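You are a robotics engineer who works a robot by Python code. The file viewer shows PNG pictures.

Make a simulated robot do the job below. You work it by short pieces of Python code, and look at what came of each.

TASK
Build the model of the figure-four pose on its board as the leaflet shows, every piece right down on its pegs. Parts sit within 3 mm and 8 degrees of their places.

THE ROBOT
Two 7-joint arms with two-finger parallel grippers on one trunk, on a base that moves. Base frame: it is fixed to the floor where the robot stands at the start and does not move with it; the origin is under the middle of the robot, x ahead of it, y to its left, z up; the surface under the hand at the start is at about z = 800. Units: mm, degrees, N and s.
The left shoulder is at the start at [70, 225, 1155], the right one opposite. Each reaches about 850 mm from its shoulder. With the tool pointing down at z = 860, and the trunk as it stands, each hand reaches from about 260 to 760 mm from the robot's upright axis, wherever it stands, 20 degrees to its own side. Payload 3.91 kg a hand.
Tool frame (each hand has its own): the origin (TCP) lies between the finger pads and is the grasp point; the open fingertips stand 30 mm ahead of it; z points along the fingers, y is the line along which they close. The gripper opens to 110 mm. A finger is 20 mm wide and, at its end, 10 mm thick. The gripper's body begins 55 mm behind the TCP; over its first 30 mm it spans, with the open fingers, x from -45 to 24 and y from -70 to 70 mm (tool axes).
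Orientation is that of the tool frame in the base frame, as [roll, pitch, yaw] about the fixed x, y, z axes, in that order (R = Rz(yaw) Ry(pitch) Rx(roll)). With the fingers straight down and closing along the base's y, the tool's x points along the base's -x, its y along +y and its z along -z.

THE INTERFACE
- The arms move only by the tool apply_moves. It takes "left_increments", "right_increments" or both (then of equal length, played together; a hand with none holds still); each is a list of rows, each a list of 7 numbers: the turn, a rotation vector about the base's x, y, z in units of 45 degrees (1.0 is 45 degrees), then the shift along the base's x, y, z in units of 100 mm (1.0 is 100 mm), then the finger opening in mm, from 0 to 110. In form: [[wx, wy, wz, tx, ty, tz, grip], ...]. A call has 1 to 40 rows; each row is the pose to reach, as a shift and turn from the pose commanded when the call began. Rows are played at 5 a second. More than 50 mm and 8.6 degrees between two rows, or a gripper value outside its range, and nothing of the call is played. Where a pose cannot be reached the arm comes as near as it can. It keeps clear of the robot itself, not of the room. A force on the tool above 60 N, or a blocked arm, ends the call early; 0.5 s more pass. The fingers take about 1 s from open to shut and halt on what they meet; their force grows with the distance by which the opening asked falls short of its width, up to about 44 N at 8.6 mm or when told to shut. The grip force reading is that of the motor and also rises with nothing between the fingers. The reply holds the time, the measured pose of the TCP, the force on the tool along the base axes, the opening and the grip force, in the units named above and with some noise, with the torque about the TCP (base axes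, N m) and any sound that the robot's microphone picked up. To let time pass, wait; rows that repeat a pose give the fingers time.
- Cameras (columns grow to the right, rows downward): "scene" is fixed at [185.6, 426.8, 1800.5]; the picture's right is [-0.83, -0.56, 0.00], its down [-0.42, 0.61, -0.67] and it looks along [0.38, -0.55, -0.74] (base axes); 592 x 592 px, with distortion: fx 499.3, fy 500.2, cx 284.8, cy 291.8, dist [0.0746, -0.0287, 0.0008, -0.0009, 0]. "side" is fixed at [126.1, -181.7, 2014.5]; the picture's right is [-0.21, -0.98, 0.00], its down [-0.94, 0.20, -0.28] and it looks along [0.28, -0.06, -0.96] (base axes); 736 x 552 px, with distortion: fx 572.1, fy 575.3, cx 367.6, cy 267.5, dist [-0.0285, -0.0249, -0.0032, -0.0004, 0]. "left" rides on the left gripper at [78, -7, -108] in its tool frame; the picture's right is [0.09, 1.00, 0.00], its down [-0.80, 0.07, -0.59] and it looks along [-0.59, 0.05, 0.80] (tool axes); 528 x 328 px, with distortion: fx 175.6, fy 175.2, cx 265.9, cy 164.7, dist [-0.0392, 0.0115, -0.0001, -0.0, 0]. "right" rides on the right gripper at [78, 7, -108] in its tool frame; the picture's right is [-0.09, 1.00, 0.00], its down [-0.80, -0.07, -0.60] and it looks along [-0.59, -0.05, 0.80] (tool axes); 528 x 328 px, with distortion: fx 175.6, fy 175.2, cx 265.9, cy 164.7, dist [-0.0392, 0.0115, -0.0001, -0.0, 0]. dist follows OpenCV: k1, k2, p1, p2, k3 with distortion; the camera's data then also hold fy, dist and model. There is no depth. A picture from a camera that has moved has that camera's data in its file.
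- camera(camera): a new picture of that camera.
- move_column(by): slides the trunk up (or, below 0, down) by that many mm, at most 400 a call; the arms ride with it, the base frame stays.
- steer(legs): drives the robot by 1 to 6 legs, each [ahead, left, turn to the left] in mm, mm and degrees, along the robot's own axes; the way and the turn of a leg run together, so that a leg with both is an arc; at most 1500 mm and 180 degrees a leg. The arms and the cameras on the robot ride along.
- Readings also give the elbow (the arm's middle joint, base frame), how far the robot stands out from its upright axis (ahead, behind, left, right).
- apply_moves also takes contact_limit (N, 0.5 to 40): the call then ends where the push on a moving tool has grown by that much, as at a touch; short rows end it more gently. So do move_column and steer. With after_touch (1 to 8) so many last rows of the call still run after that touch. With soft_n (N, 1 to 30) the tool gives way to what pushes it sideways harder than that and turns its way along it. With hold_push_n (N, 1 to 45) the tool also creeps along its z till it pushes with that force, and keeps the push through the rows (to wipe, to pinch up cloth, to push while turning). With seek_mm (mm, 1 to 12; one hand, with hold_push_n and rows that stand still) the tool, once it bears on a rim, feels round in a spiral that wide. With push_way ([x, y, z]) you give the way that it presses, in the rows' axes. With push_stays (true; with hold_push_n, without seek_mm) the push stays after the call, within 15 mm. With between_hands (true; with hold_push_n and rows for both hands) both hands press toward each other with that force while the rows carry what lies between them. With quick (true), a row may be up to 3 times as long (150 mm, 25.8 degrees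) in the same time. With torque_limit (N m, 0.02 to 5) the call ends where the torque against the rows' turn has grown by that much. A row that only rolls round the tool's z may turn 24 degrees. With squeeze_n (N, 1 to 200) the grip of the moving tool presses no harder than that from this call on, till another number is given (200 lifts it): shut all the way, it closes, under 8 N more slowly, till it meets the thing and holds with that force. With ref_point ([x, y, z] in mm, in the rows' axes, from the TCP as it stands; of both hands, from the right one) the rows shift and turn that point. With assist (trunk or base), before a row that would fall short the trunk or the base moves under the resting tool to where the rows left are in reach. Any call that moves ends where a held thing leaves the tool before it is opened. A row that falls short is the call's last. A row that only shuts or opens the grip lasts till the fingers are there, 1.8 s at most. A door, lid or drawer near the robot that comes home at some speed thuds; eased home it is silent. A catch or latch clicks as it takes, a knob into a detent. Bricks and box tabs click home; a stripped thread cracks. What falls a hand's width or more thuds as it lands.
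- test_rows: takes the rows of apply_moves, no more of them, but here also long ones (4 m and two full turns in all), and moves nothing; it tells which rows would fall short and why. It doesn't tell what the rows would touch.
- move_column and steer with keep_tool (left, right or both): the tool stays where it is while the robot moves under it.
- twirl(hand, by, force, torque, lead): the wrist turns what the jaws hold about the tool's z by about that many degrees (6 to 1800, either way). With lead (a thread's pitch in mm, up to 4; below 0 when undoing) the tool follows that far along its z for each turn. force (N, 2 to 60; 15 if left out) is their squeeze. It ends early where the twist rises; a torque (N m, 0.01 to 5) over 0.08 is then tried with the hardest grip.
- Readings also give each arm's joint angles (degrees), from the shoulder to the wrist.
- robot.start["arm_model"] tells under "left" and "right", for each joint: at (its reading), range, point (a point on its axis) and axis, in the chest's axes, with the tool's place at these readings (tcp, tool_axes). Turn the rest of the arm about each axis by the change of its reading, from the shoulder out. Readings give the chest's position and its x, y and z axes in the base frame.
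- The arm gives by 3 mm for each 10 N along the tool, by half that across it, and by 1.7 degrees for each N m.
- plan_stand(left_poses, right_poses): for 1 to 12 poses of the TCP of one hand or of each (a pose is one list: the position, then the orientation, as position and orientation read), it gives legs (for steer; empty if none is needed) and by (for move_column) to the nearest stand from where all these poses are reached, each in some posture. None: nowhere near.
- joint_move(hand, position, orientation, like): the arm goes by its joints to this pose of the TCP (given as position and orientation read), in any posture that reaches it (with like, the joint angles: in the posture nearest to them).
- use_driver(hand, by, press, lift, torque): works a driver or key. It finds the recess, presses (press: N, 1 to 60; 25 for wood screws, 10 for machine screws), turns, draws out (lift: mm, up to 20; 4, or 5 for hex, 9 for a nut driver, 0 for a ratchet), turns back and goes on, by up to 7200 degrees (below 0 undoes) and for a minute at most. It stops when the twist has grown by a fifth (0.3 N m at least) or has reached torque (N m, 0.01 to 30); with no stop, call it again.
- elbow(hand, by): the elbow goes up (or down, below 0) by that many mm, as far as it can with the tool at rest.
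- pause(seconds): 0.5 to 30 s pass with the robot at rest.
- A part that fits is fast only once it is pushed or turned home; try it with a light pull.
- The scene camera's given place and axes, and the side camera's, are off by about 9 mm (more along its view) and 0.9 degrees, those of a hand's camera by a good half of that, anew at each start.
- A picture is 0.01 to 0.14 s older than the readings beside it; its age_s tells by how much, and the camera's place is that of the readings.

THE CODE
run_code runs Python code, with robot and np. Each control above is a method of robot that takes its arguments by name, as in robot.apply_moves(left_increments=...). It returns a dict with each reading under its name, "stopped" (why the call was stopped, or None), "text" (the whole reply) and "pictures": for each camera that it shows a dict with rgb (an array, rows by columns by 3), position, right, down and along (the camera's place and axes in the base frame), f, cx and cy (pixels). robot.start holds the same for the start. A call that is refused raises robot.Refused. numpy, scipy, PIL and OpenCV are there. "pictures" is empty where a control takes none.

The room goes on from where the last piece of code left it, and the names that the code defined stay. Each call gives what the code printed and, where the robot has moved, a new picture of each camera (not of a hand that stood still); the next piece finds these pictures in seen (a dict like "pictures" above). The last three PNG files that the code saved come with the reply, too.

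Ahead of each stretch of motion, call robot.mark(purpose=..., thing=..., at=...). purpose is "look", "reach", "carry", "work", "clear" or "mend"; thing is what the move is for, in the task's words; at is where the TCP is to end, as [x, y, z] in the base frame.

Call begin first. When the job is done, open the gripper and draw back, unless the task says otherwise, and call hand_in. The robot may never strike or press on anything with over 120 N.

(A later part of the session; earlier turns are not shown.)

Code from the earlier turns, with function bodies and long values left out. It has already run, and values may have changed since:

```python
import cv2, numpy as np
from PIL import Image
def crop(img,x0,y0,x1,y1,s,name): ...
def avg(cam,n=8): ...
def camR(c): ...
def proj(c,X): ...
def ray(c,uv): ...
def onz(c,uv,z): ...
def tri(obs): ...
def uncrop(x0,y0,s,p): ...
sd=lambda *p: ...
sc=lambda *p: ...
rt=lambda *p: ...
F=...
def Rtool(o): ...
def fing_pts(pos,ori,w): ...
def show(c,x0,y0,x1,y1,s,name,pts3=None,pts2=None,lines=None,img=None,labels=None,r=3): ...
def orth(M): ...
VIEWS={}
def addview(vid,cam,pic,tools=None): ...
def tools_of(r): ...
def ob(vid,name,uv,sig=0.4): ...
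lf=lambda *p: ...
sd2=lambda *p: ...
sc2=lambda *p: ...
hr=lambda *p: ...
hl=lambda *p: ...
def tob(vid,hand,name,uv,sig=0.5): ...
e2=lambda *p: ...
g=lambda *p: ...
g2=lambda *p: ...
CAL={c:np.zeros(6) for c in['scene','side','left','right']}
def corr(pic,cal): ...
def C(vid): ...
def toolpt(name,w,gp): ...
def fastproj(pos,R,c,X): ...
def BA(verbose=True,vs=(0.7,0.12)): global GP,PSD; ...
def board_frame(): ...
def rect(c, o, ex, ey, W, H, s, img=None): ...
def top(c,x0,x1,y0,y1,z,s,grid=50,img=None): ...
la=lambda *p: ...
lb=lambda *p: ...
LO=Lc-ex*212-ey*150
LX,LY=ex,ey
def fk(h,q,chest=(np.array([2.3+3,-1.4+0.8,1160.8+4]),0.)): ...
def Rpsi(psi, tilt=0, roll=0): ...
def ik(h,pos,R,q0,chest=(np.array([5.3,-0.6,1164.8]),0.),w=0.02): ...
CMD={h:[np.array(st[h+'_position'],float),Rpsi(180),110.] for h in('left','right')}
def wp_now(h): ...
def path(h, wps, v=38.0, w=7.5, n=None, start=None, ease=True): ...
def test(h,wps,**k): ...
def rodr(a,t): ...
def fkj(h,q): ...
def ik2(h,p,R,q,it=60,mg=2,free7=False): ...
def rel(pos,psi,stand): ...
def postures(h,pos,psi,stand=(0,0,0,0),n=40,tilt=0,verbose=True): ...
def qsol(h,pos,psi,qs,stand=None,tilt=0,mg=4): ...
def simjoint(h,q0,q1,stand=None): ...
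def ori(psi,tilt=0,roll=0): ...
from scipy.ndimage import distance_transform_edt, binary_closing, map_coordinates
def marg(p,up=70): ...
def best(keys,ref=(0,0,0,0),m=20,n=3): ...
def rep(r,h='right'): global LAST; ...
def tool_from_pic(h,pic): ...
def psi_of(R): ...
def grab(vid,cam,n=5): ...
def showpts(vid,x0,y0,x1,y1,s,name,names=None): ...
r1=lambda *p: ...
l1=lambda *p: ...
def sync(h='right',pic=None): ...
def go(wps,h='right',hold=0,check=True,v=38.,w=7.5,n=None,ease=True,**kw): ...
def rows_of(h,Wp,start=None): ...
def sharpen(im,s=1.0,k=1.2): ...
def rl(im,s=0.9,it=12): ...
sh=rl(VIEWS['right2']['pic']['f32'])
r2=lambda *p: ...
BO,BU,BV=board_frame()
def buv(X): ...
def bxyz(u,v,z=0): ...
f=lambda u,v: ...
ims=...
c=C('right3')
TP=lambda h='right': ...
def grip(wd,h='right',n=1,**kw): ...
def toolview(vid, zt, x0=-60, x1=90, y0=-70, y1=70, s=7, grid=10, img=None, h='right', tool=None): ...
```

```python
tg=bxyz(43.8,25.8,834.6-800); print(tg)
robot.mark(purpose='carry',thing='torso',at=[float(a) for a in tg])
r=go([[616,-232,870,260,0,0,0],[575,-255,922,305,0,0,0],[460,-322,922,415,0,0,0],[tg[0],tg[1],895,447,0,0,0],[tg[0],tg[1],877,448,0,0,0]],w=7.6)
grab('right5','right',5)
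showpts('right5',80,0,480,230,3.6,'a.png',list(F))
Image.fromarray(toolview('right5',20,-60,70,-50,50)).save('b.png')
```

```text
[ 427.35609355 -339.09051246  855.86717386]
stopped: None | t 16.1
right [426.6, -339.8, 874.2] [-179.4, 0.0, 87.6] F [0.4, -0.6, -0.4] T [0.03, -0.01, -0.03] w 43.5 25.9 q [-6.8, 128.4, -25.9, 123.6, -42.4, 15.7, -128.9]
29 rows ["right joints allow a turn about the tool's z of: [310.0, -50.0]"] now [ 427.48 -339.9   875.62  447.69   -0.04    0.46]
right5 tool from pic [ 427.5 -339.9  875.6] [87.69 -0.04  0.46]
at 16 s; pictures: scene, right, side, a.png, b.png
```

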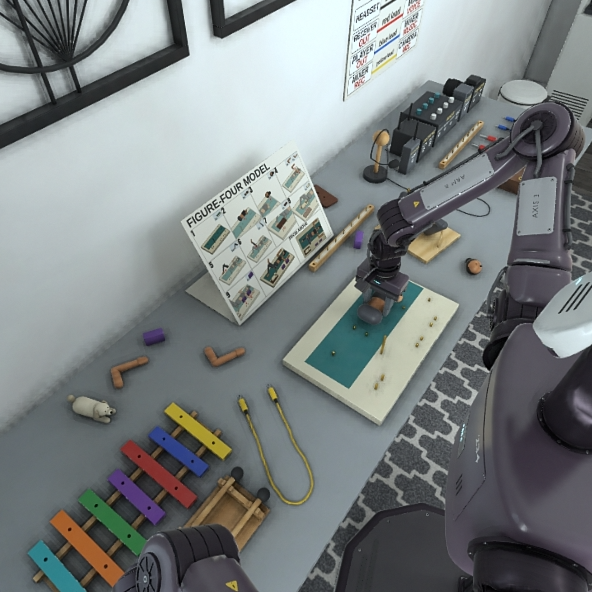

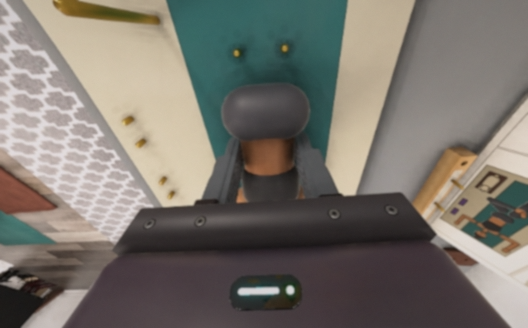

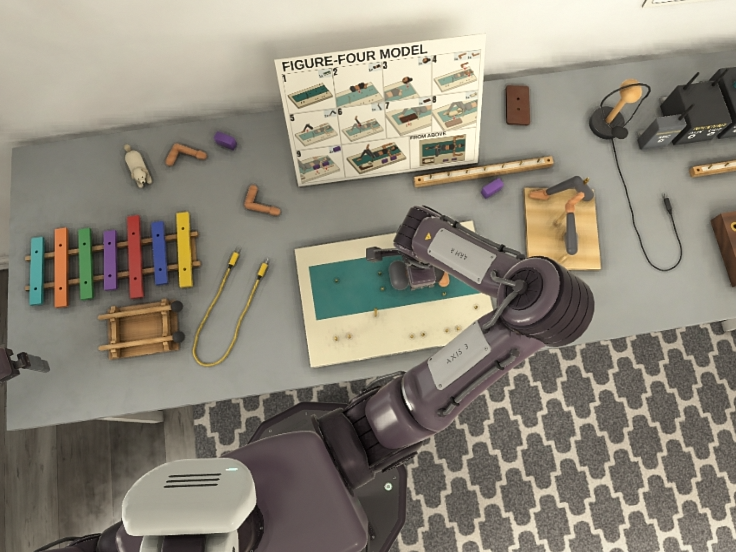

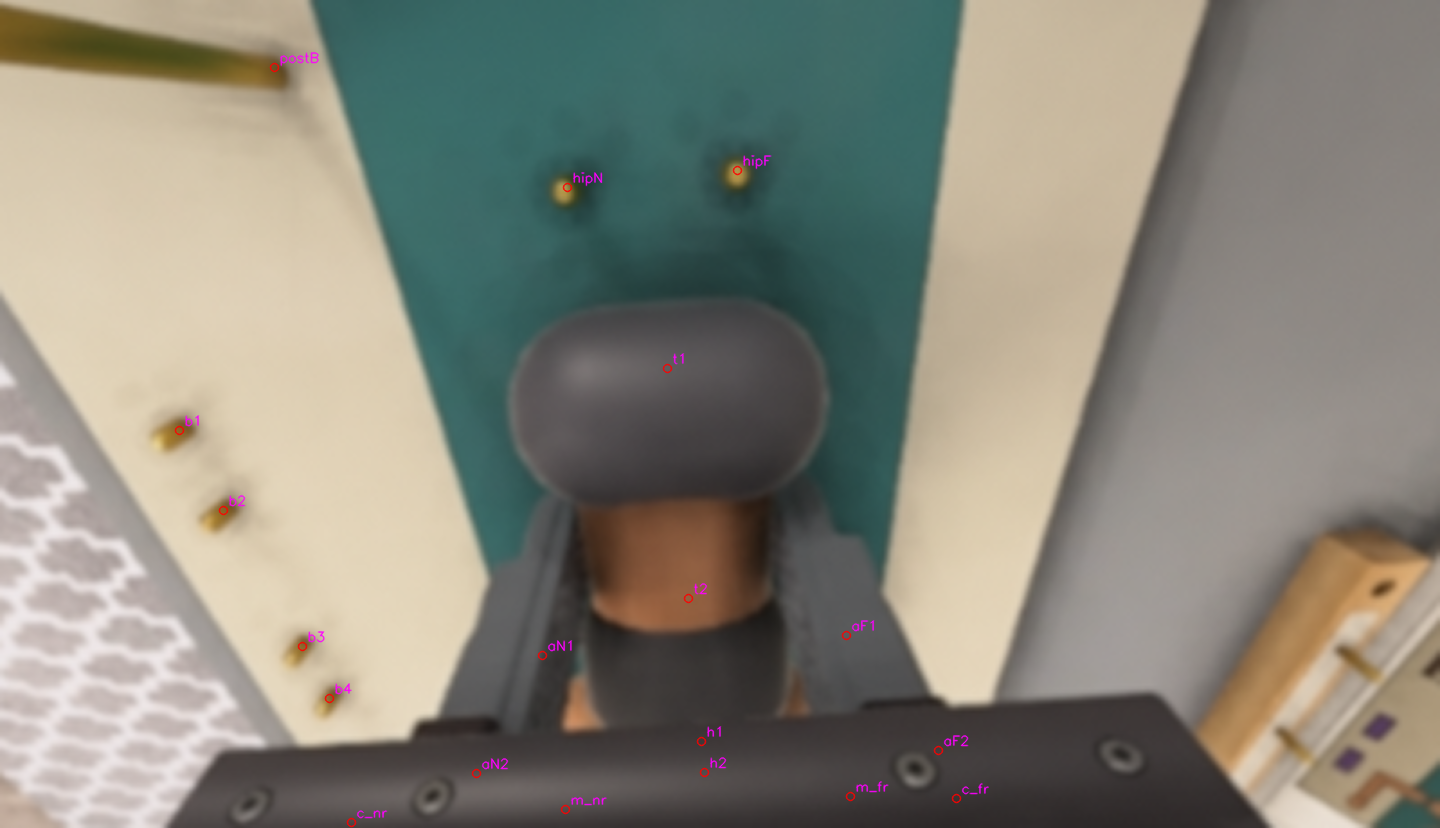

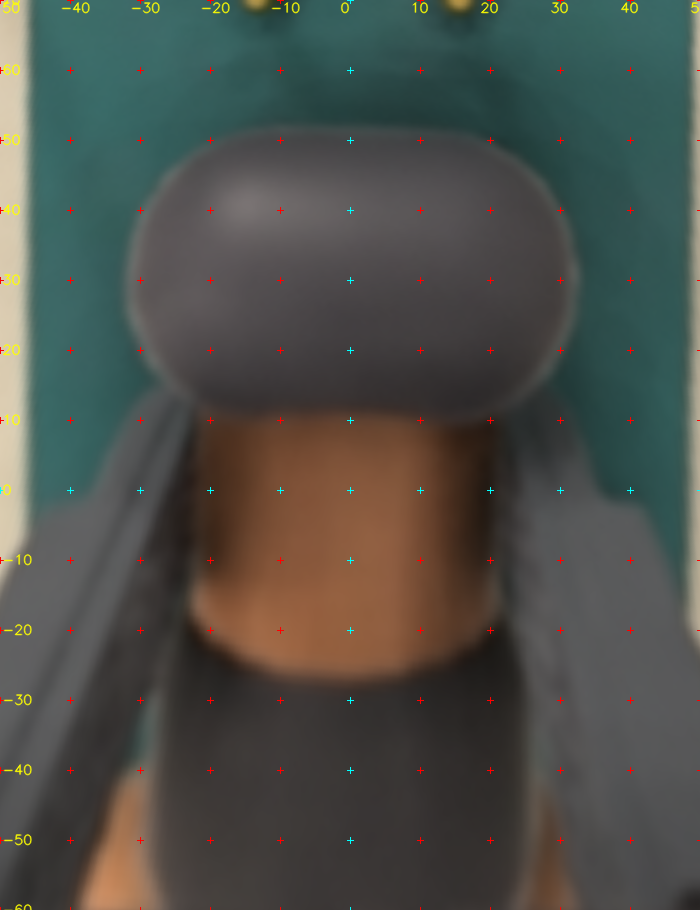

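```python
r=go([[tg[0],tg[1]-0.4,870,448,0,-0.2,0],[tg[0],tg[1]-0.4,853,448,0,-0.2,0]],v=4,contact_limit=6)
print(r['text'][-400:])
```

```text
stopped: stopped in row 7 (right hand): the force on the tool changed by as much as was asked; the commanded pose now lies on the row's line, as far along as the tool got | t 18.1
right [426.4, -338.5, 858.4] [179.8, 0.0, 88.2] F [1.6, 0.8, -1.1] T [0.05, -0.05, 0.06] w 43.5 25.8 q [-9.1, 126.5, -25.9, 123.2, -41.3, 12.6, -129.6]
8 rows ["right joints allow a turn about the tool's z of: [310.0, -50.0]", "stopped in row 7 (right hand): the force on the tool changed by as much as was asked; the commanded pose now lies on the row's line, as far along as the tool got"] now [ 427.49 -339.14  859.6   448.18   -0.1    -0.25]
l left (down, up): [-650.0, 290.0]
robot x, y, heading: [1.3, 1.9, 15.5]
stands out: [494.0, 265.0, 494.0, 546.0]
chest position: [3.3, 0.4, 1159.3]
chest axes: [[0.9651, 0.2617, -0.0031], [-0.2617, 0.9652, 0.0007], [0.0032, 0.0001, 1.0]]
stopped in row 7 (right hand): the force on the tool changed by as much as was asked; the commanded pose now lies on the row's line, as far along as the tool got
at 18 s; pictures: scene, right, side
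```

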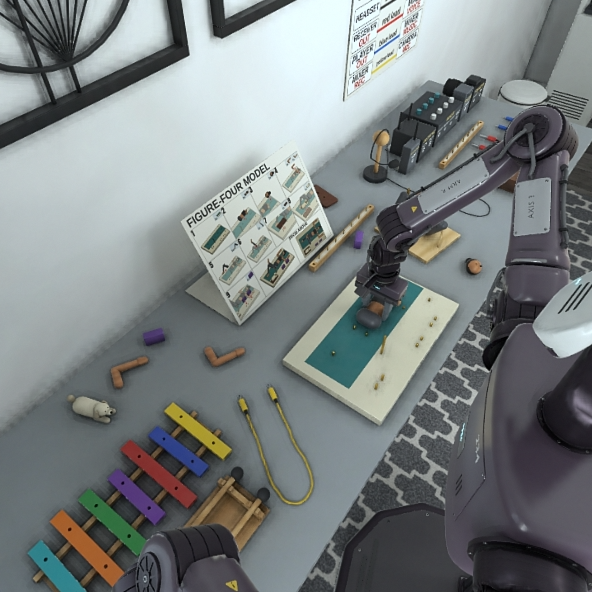

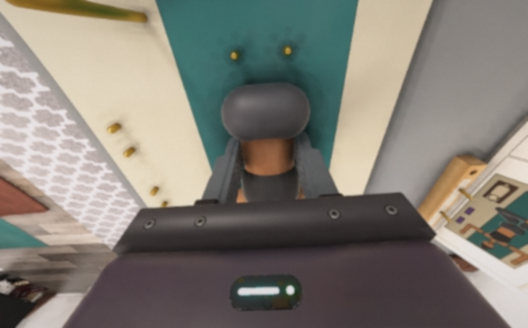

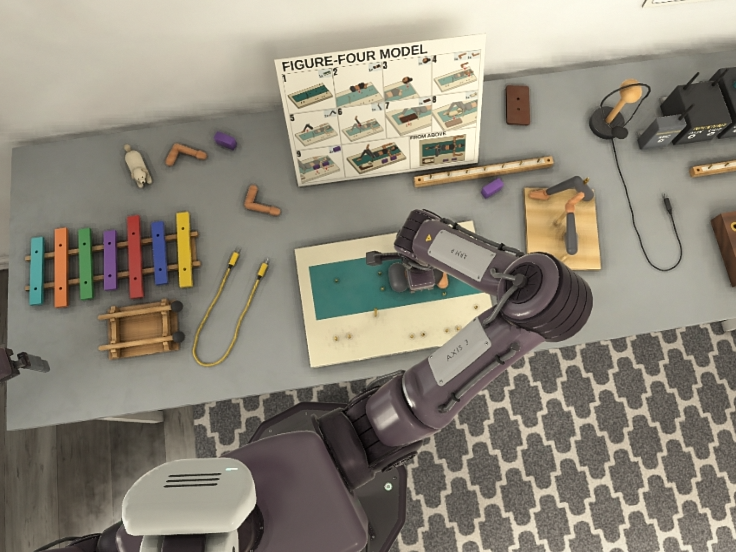

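```python
def push(n_,rows=7,h='right',**kw):
    r=robot.apply_moves(**{h+'_increments':[[0,0,0,0,0,0,CMD[h][2]]]*rows},hold_push_n=n_,**kw); rep(r,h)
    print([l for l in r['text'].split('\n') if not l.startswith(('left_','right_','clock','trunk','robot x','stands','chest'))],'now',sync(h,r['pictures'].get(h))); return r
robot.mark(purpose='work',thing='torso',at=[float(a) for a in tg])
r=push(18,8)
```

```text
stopped: None | t 19.9
right [426.4, -338.5, 858.4] [179.8, 0.1, 88.2] F [-1.3, -1.9, 15.3] T [0.11, 0.04, 0.03] w 43.5 26.0 q [-9.6, 126.2, -25.4, 122.7, -41.4, 12.7, -129.7]
["right joints allow a turn about the tool's z of: [310.0, -50.0]"] now [ 427.49 -339.15  859.58  448.16   -0.16   -0.27]
at 20 s; pictures: scene, side
```

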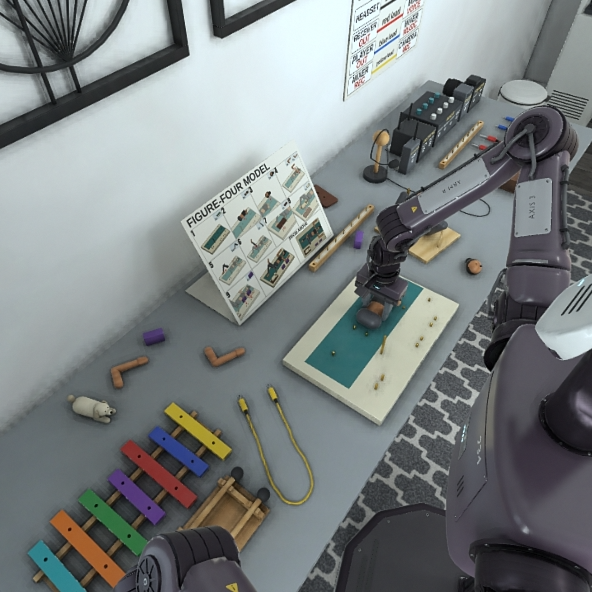

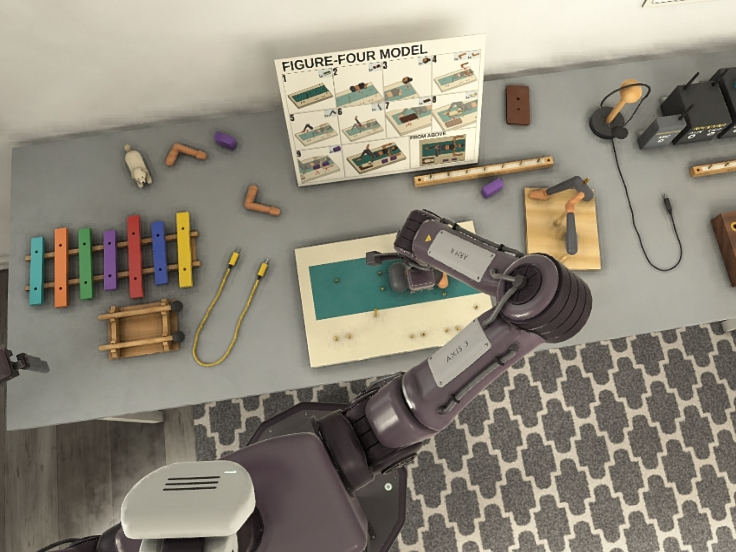

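```python
grab('right6','right',6); grab('scene6','scene',6)
# far side face of the board (v=130) seen from the pick pose
im=np.ascontiguousarray(rect(C('right3'),bxyz(-160,129.7,10),BU,[0,0,-1],180,45,7))
for z in range(-30,11,5):
    cv2.line(im,(0,int((10-z)*7)),(25,int((10-z)*7)),(255,0,0),1); cv2.putText(im,str(z),(28,int((10-z)*7)+4),0,0.45,(255,0,0),1)
im2=np.ascontiguousarray(rect(C('left0'),bxyz(-199.8,140,10),-BV,[0,0,-1],180,45,7))
im3=np.ascontiguousarray(rect(C('scene0'),bxyz(-199.8,140,10),-BV,[0,0,-1],180,45,7))
for I in(im2,im3):
  for z in range(-30,11,5):
    cv2.line(I,(300,int((10-z)*7)),(325,int((10-z)*7)),(255,0,0),1); cv2.putText(I,str(z),(328,int((10-z)*7)+4),0,0.45,(255,0,0),1)
Image.fromarray(np.vstack([im,im2,im3])).save('a.png')
showpts('right6',80,0,480,230,3.6,'b.png',list(F))
showpts('scene6',320,270,440,370,10,'c.png',list(F))
```

```text
right6 tool from pic [ 427.5 -339.1  859.6] [88.16 -0.16 -0.27]
at 20 s; pictures: a.png, b.png, c.png
```

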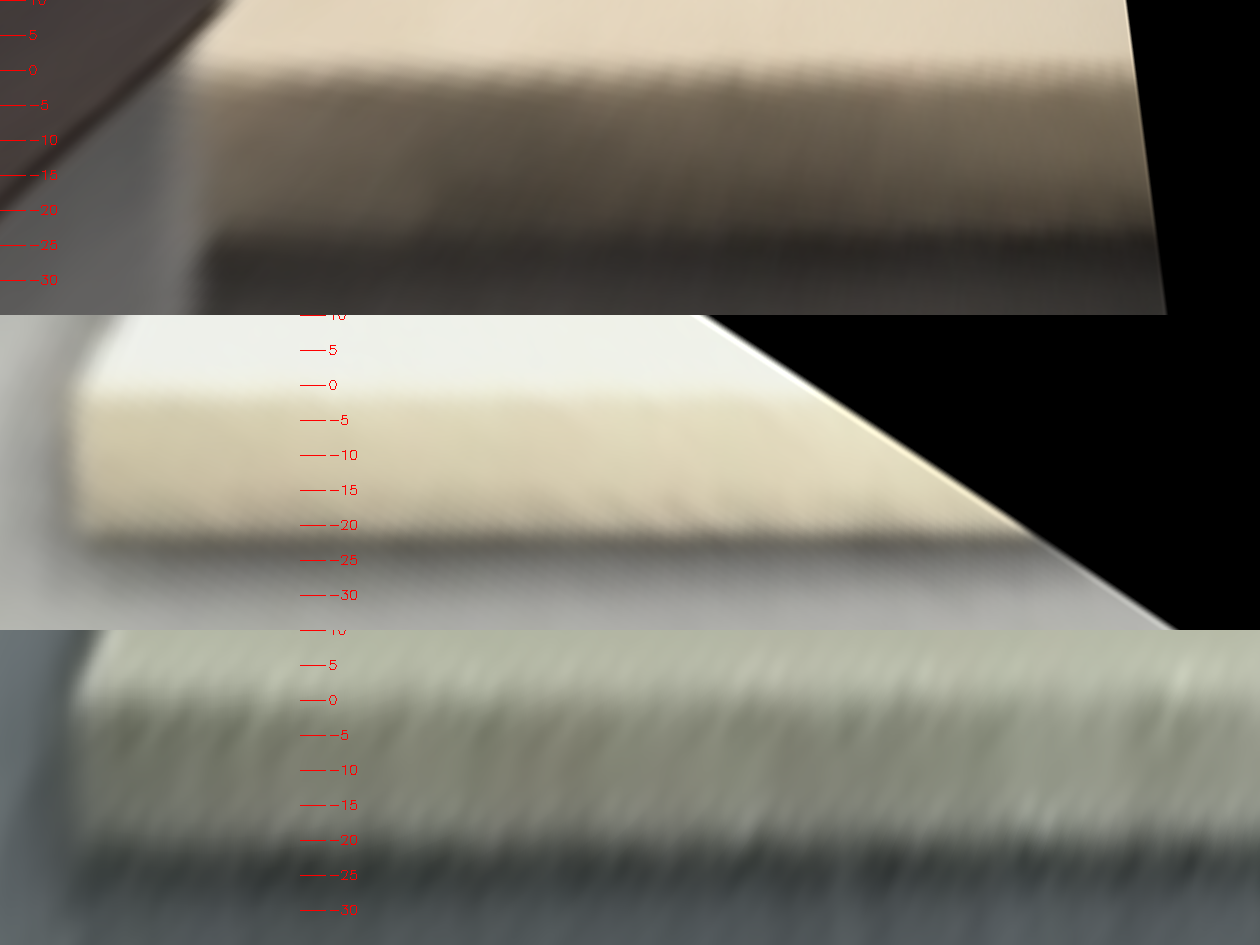

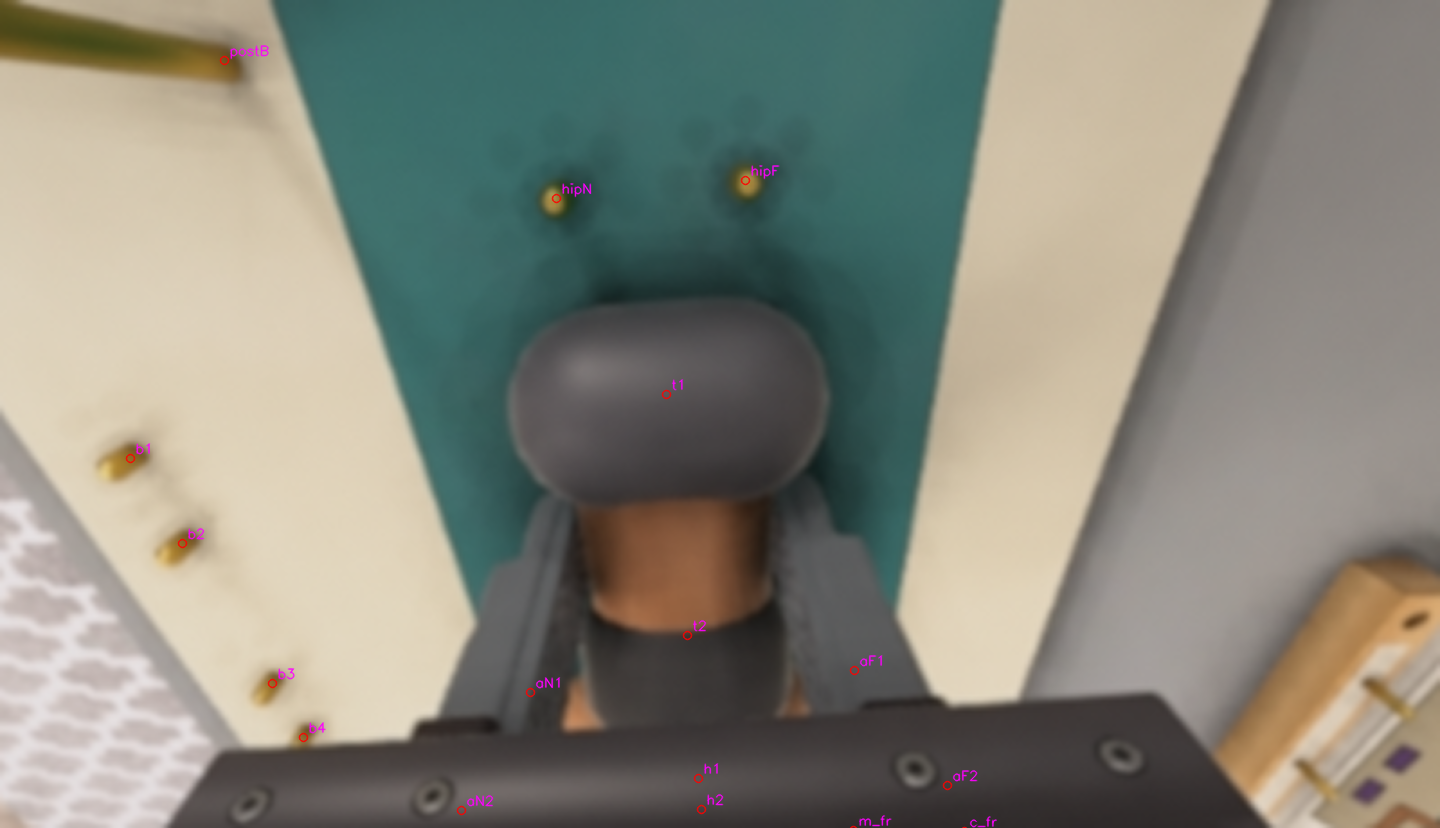

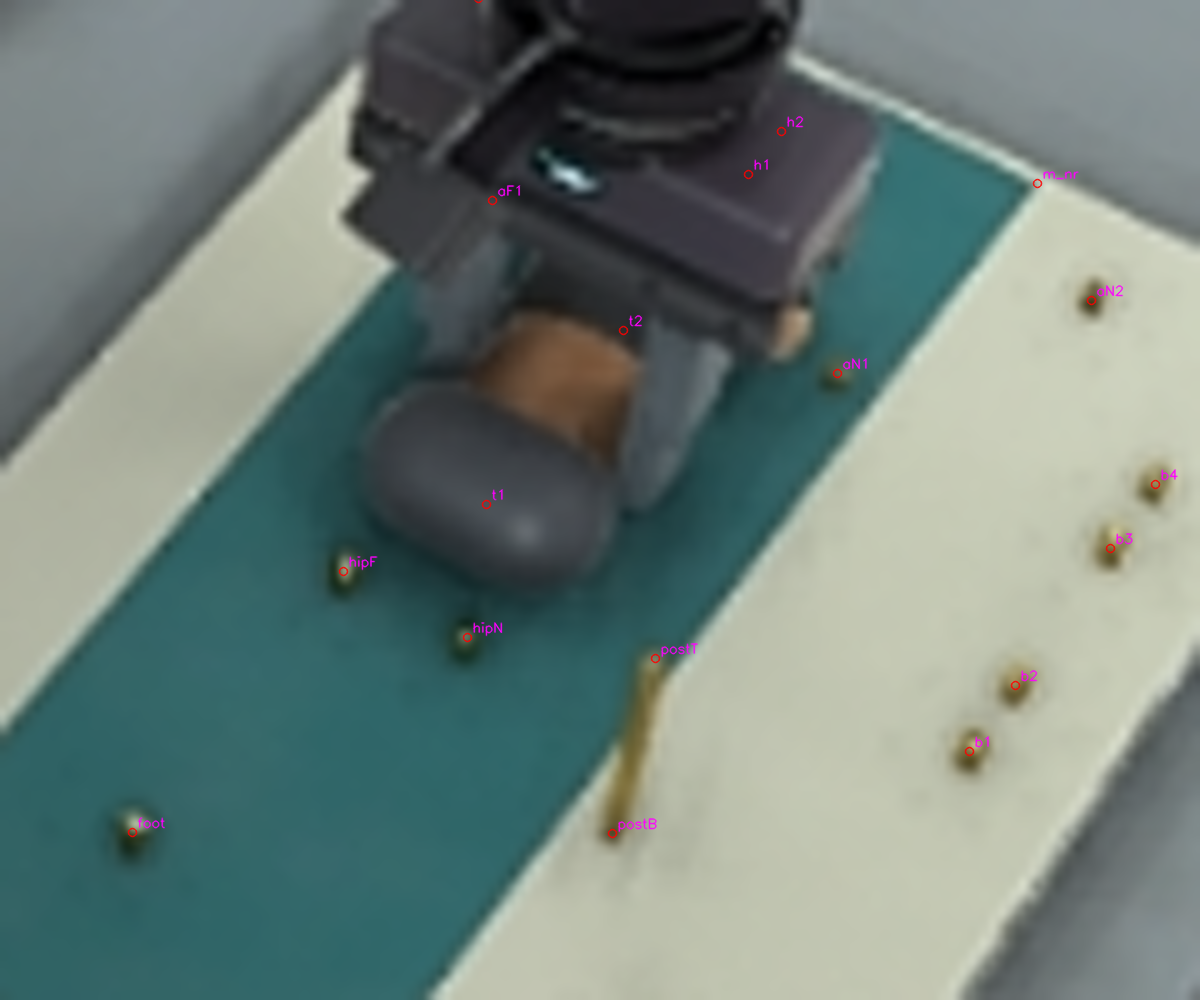

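```python
def edge_pts(vid,A,B,n=40,hw=3.5,cond=None,c=None,minc=18):
    # subpixel edge points near the projection of segment AB
    c=c or C(vid); im=VIEWS[vid]['pic']['f32']; H_,W_=im.shape[:2]; out=[]
    for t in np.linspace(0.02,0.98,n):
        X=np.array(A)*(1-t)+np.array(B)*t
        if (camR(c)@(X-c['position']))[2]<25: continue
        Y=camR(c)@(X-c['position'])
        if abs(Y[0]/Y[2])>1.7 or abs(Y[1]/Y[2])>1.1: continue
        u,u2=proj(c,[X,X+(np.array(B)-np.array(A))*1e-3]); d=(u2-u)/np.linalg.norm(u2-u); nn=np.array([-d[1],d[0]])
        if not(6<u[0]<W_-7 and 6<u[1]<H_-7): continue
        ss=np.arange(-hw-1.5,hw+1.51,0.25); Pp=u+ss[:,None,None]*nn+np.array([-1,0,1])[None,:,None]*d
        pr=np.stack([map_coordinates(im[...,k],[Pp[...,1],Pp[...,0]],order=1) for k in range(3)],-1).mean(1)
        g=np.linalg.norm(np.gradient(pr,axis=0),axis=1); g2=g.copy(); g2[np.abs(ss)>hw]=0; k=np.argmax(g2)
        if abs(ss[k])>hw-0.3: continue
        w_=(np.abs(ss-ss[k])<=1.5)*np.maximum(g-0.4*g[k],0); s0=(w_*ss).sum()/w_.sum()
        a=pr[max(k-10,0)]; b=pr[min(k+10,len(ss)-1)]
        if np.linalg.norm(a-b)<minc: continue
        if cond and not(cond(a,b) or cond(b,a)): continue
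        out.append((t,u+s0*nn,s0))
    return out
teal=lambda a:a[1]>a[0]*1.2 and a[2]>a[0]*1.15
cream=lambda a:a[0]>120 and a[0]>a[2]*1.04 and a[1]>a[2]*1.03 and a[0]<a[1]*1.2
cm=lambda a,b:teal(a) and cream(b)
for vid in['right2','right3','right4','right5','right6']:
    print(vid)
    c=C(vid)
    for nm,v,z,cond in[('matF',85.2,0,cm),('matN',-34,0,cm),('brdF',129.7,0,lambda a,b:cream(a) and not teal(b)),('brdFb',129.7,-22,None),('brdN',-129.7,0,lambda a,b:cream(a) and not teal(b))]:
        E=edge_pts(vid,bxyz(-175,v,z),bxyz(195,v,z),60,cond=cond,minc=12)
        if len(E)<4: continue
        X=onz(c,[e[1] for e in E],BO[2]+z); q=np.array([buv(x) for x in X]); m=np.abs(q[:,1]-np.median(q[:,1]))<1.5
        pf=np.polyfit(q[m,0]-q[m,0].mean(),q[m,1],1); print('  ',nm,m.sum(),'u',np.round(q[m,0].min()),np.round(q[m,0].max()),'v %.2f slope %.2f deg sd %.2f'%(pf[1],np.degrees(pf[0]),np.std(q[m,1]-np.polyval(pf,q[m,0]-q[m,0].mean()))),'cam',np.round(buv(c['position']),1))
```

```text
right2
   matF 44 u -168.0 91.0 v 85.71 slope 0.05 deg sd 0.03 cam [ 72.  100.1 228.2]
   matN 22 u -168.0 -42.0 v -34.66 slope -0.13 deg sd 0.05 cam [ 72.  100.1 228.2]
   brdF 34 u -59.0 140.0 v 131.26 slope 0.06 deg sd 0.07 cam [ 72.  100.1 228.2]
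   brdFb 6 u -163.0 -54.0 v 134.18 slope -0.37 deg sd 0.16 cam [ 72.  100.1 228.2]
right3
   matF 24 u -156.0 -17.0 v 84.63 slope -0.12 deg sd 0.05 cam [  2.4 191.8 117.3]
   brdF 22 u -131.0 -5.0 v 130.04 slope 0.04 deg sd 0.24 cam [  2.4 191.8 117.3]
   brdFb 23 u -137.0 1.0 v 130.03 slope -0.01 deg sd 0.16 cam [  2.4 191.8 117.3]
right4
   matF 25 u -156.0 -11.0 v 85.09 slope -0.07 deg sd 0.04 cam [  3.3 192.1 116.9]
   brdF 23 u -137.0 -5.0 v 130.18 slope 0.06 deg sd 0.32 cam [  3.3 192.1 116.9]
   brdFb 26 u -161.0 1.0 v 130.02 slope 0.10 deg sd 0.12 cam [  3.3 192.1 116.9]
right5
   matF 21 u -41.0 79.0 v 86.18 slope -0.03 deg sd 0.06 cam [-32.5  31.5 157.9]
   matN 21 u -53.0 67.0 v -35.30 slope 0.22 deg sd 0.04 cam [-32.5  31.5 157.9]
   brdF 31 u -41.0 140.0 v 131.25 slope -0.03 deg sd 0.08 cam [-32.5  31.5 157.9]
   brdN 35 u -59.0 146.0 v -130.83 slope 0.18 deg sd 0.07 cam [-32.5  31.5 157.9]
right6
   matF 21 u -41.0 80.0 v 86.78 slope -0.13 deg sd 0.05 cam [-33.5  29.5 141.8]
   matN 21 u -53.0 67.0 v -35.14 slope 0.16 deg sd 0.04 cam [-33.5  29.5 141.8]
   brdF 25 u -22.0 122.0 v 131.81 slope -0.09 deg sd 0.05 cam [-33.5  29.5 141.8]
   brdN 31 u -53.0 128.0 v -130.92 slope 0.19 deg sd 0.12 cam [-33.5  29.5 141.8]
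at 20 s; pictures: none, as the robot has not moved
```

```python
r=push(34,7)
grab('right7','right',4)
d=VIEWS['right7']['pic']['f32']-VIEWS['right6']['pic']['f32']
Image.fromarray(cv2.resize(np.clip(128+4*d,0,255).astype(np.uint8),None,fx=2.5,fy=2.5)).save('a.png')
```

```text
stopped: None | t 21.4
right [426.6, -339.3, 854.2] [179.7, 0.1, 87.9] F [-3.4, -4.1, 29.3] T [0.17, 0.14, -0.08] w 43.9 27.0 q [-10.7, 125.4, -24.9, 122.2, -41.4, 12.0, -129.7]
["right joints allow a turn about the tool's z of: [310.0, -50.0]"] now [ 427.11 -339.5   856.18  447.89   -0.16   -0.31]
right7 tool from pic [ 427.1 -339.5  856.2] [87.89 -0.16 -0.31]
at 21 s; pictures: scene, right, side, a.png
```

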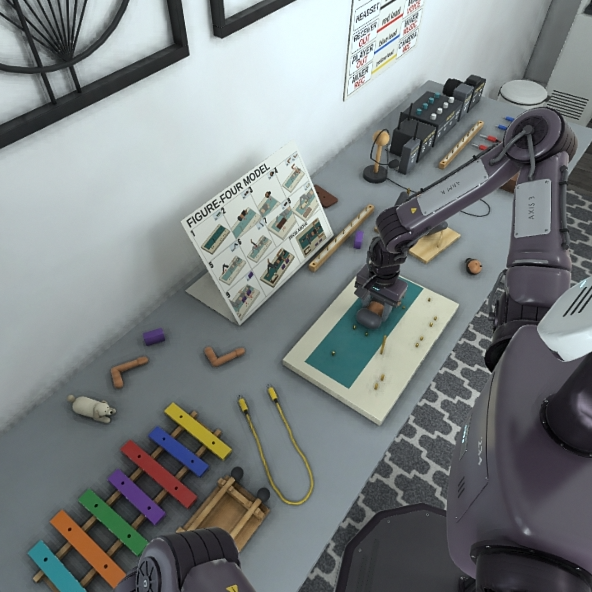

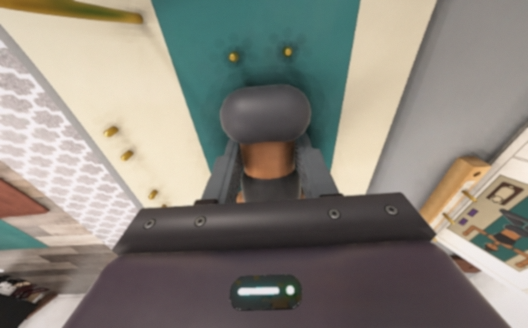

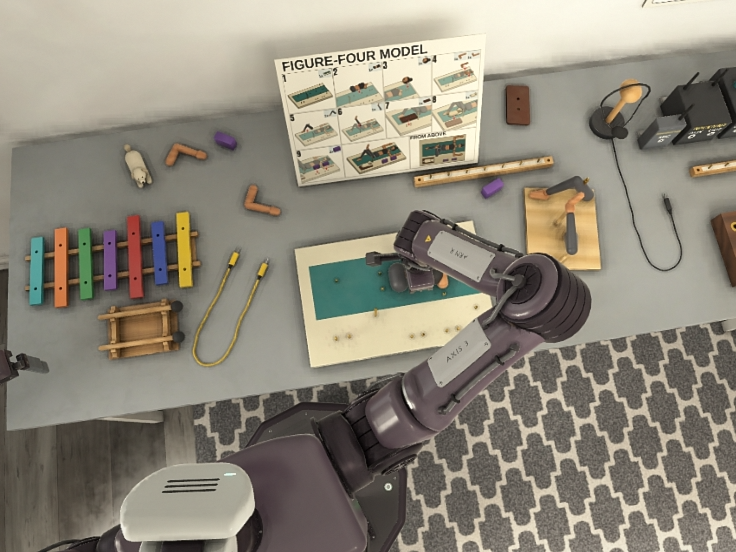

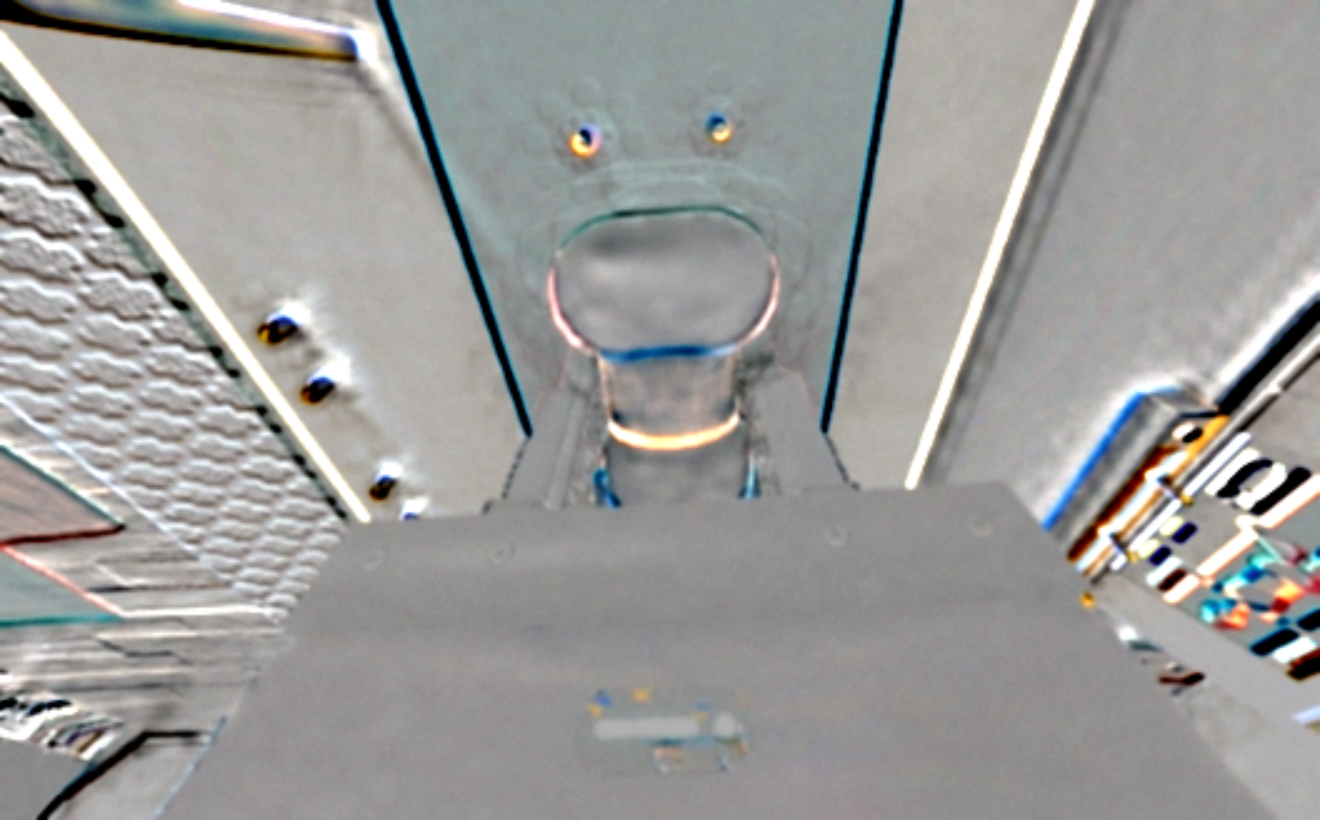

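```python
r=robot.pause(seconds=0.5); rep(r)
for vid in['right4','right5','right6','right7']:
    im=toolview(vid,20,-60,70,-10,10,s=10,grid=0).astype(float).mean(1)
    g=np.linalg.norm(np.gradient(im,axis=0),axis=1); xs=70-np.arange(len(g))/10
    o=[]
    for a,b in[(46,56),(4,16),(-36,-20)]:
        m=(xs>a)&(xs<b); w_=np.maximum(g[m]-0.5*g[m].max(),0); o.append(round((w_*xs[m]).sum()/w_.sum(),2))
    print(vid,o)
```

```text
stopped: None | t 22.0
right [426.6, -339.3, 854.1] [179.8, 0.1, 87.9] F [-3.6, -3.4, 29.8] T [0.15, 0.14, -0.1] w 43.5 25.9 q [-10.8, 125.4, -24.8, 122.1, -41.4, 12.2, -129.7]
right4 [54.0, 10.73, -26.24]
right5 [52.09, 10.7, -26.37]
right6 [52.03, 10.67, -26.39]
right7 [50.76, 7.75, -30.84]
at 22 s; pictures: scene, side
```

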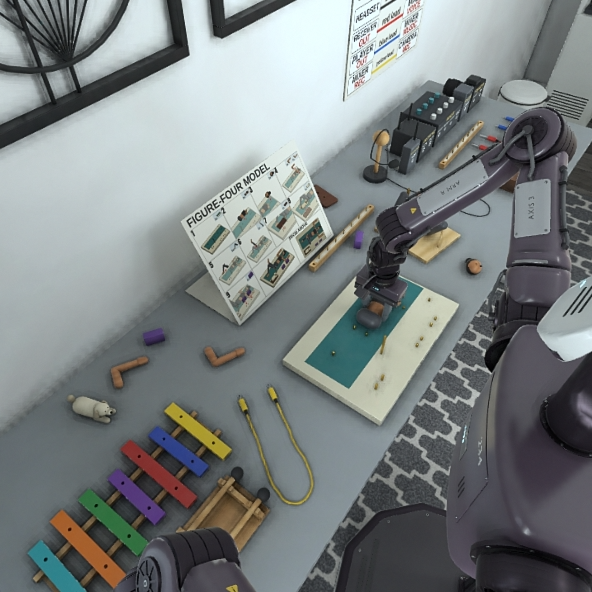

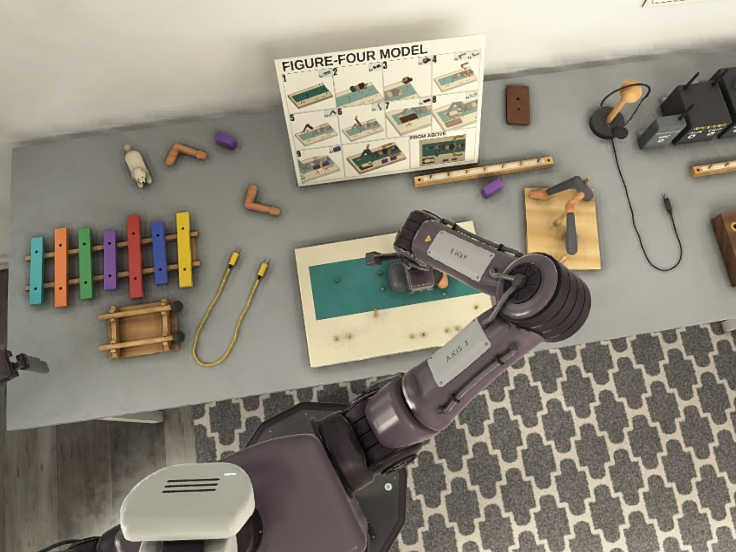

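```python
ims=[top(C(v),240,330,-680,-590,820,7,grid=10,img=i) for v,i in(('side2',None),('scene2',None),('right0',rl(VIEWS['right0']['pic']['f32'])))]
Image.fromarray(np.hstack(ims)).save('a.png')
```

```text
at 22 s; pictures: a.png
```

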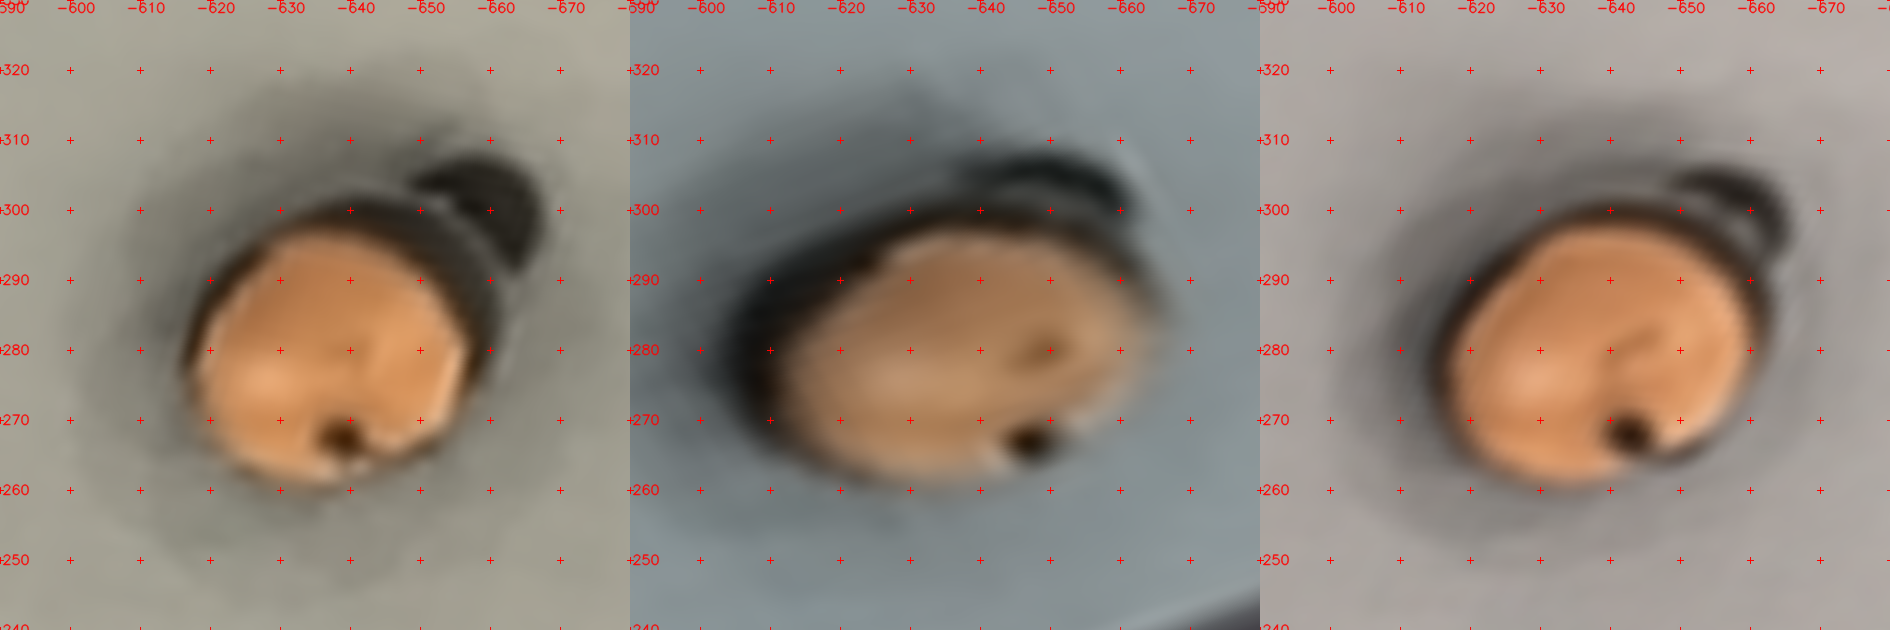

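```python
o=LO+LX*235+LY*50
a=rect(C('right2'),o,LX,LY,60,50,12,sh); b=rect(C('side0'),o,LX,LY,60,50,12); 
o=LO+LX*270+LY*22
c_=rect(C('scene0'),LO+LX*235+LY*50,LX,LY,60,50,12); d=rect(C('side0'),o,LX,LY,60,50,12)
Image.fromarray(np.vstack([np.hstack([a,b]),np.hstack([c_,d])])).save('a.png')
crop(rl(VIEWS['right5']['pic']['f32']).astype(np.uint8),430,140,528,270,8,'b.png')
crop(rl(VIEWS['right3']['pic']['f32']).astype(np.uint8),0,0,200,260,4.5,'c.png')
```

```text
at 22 s; pictures: a.png, b.png, c.png
```

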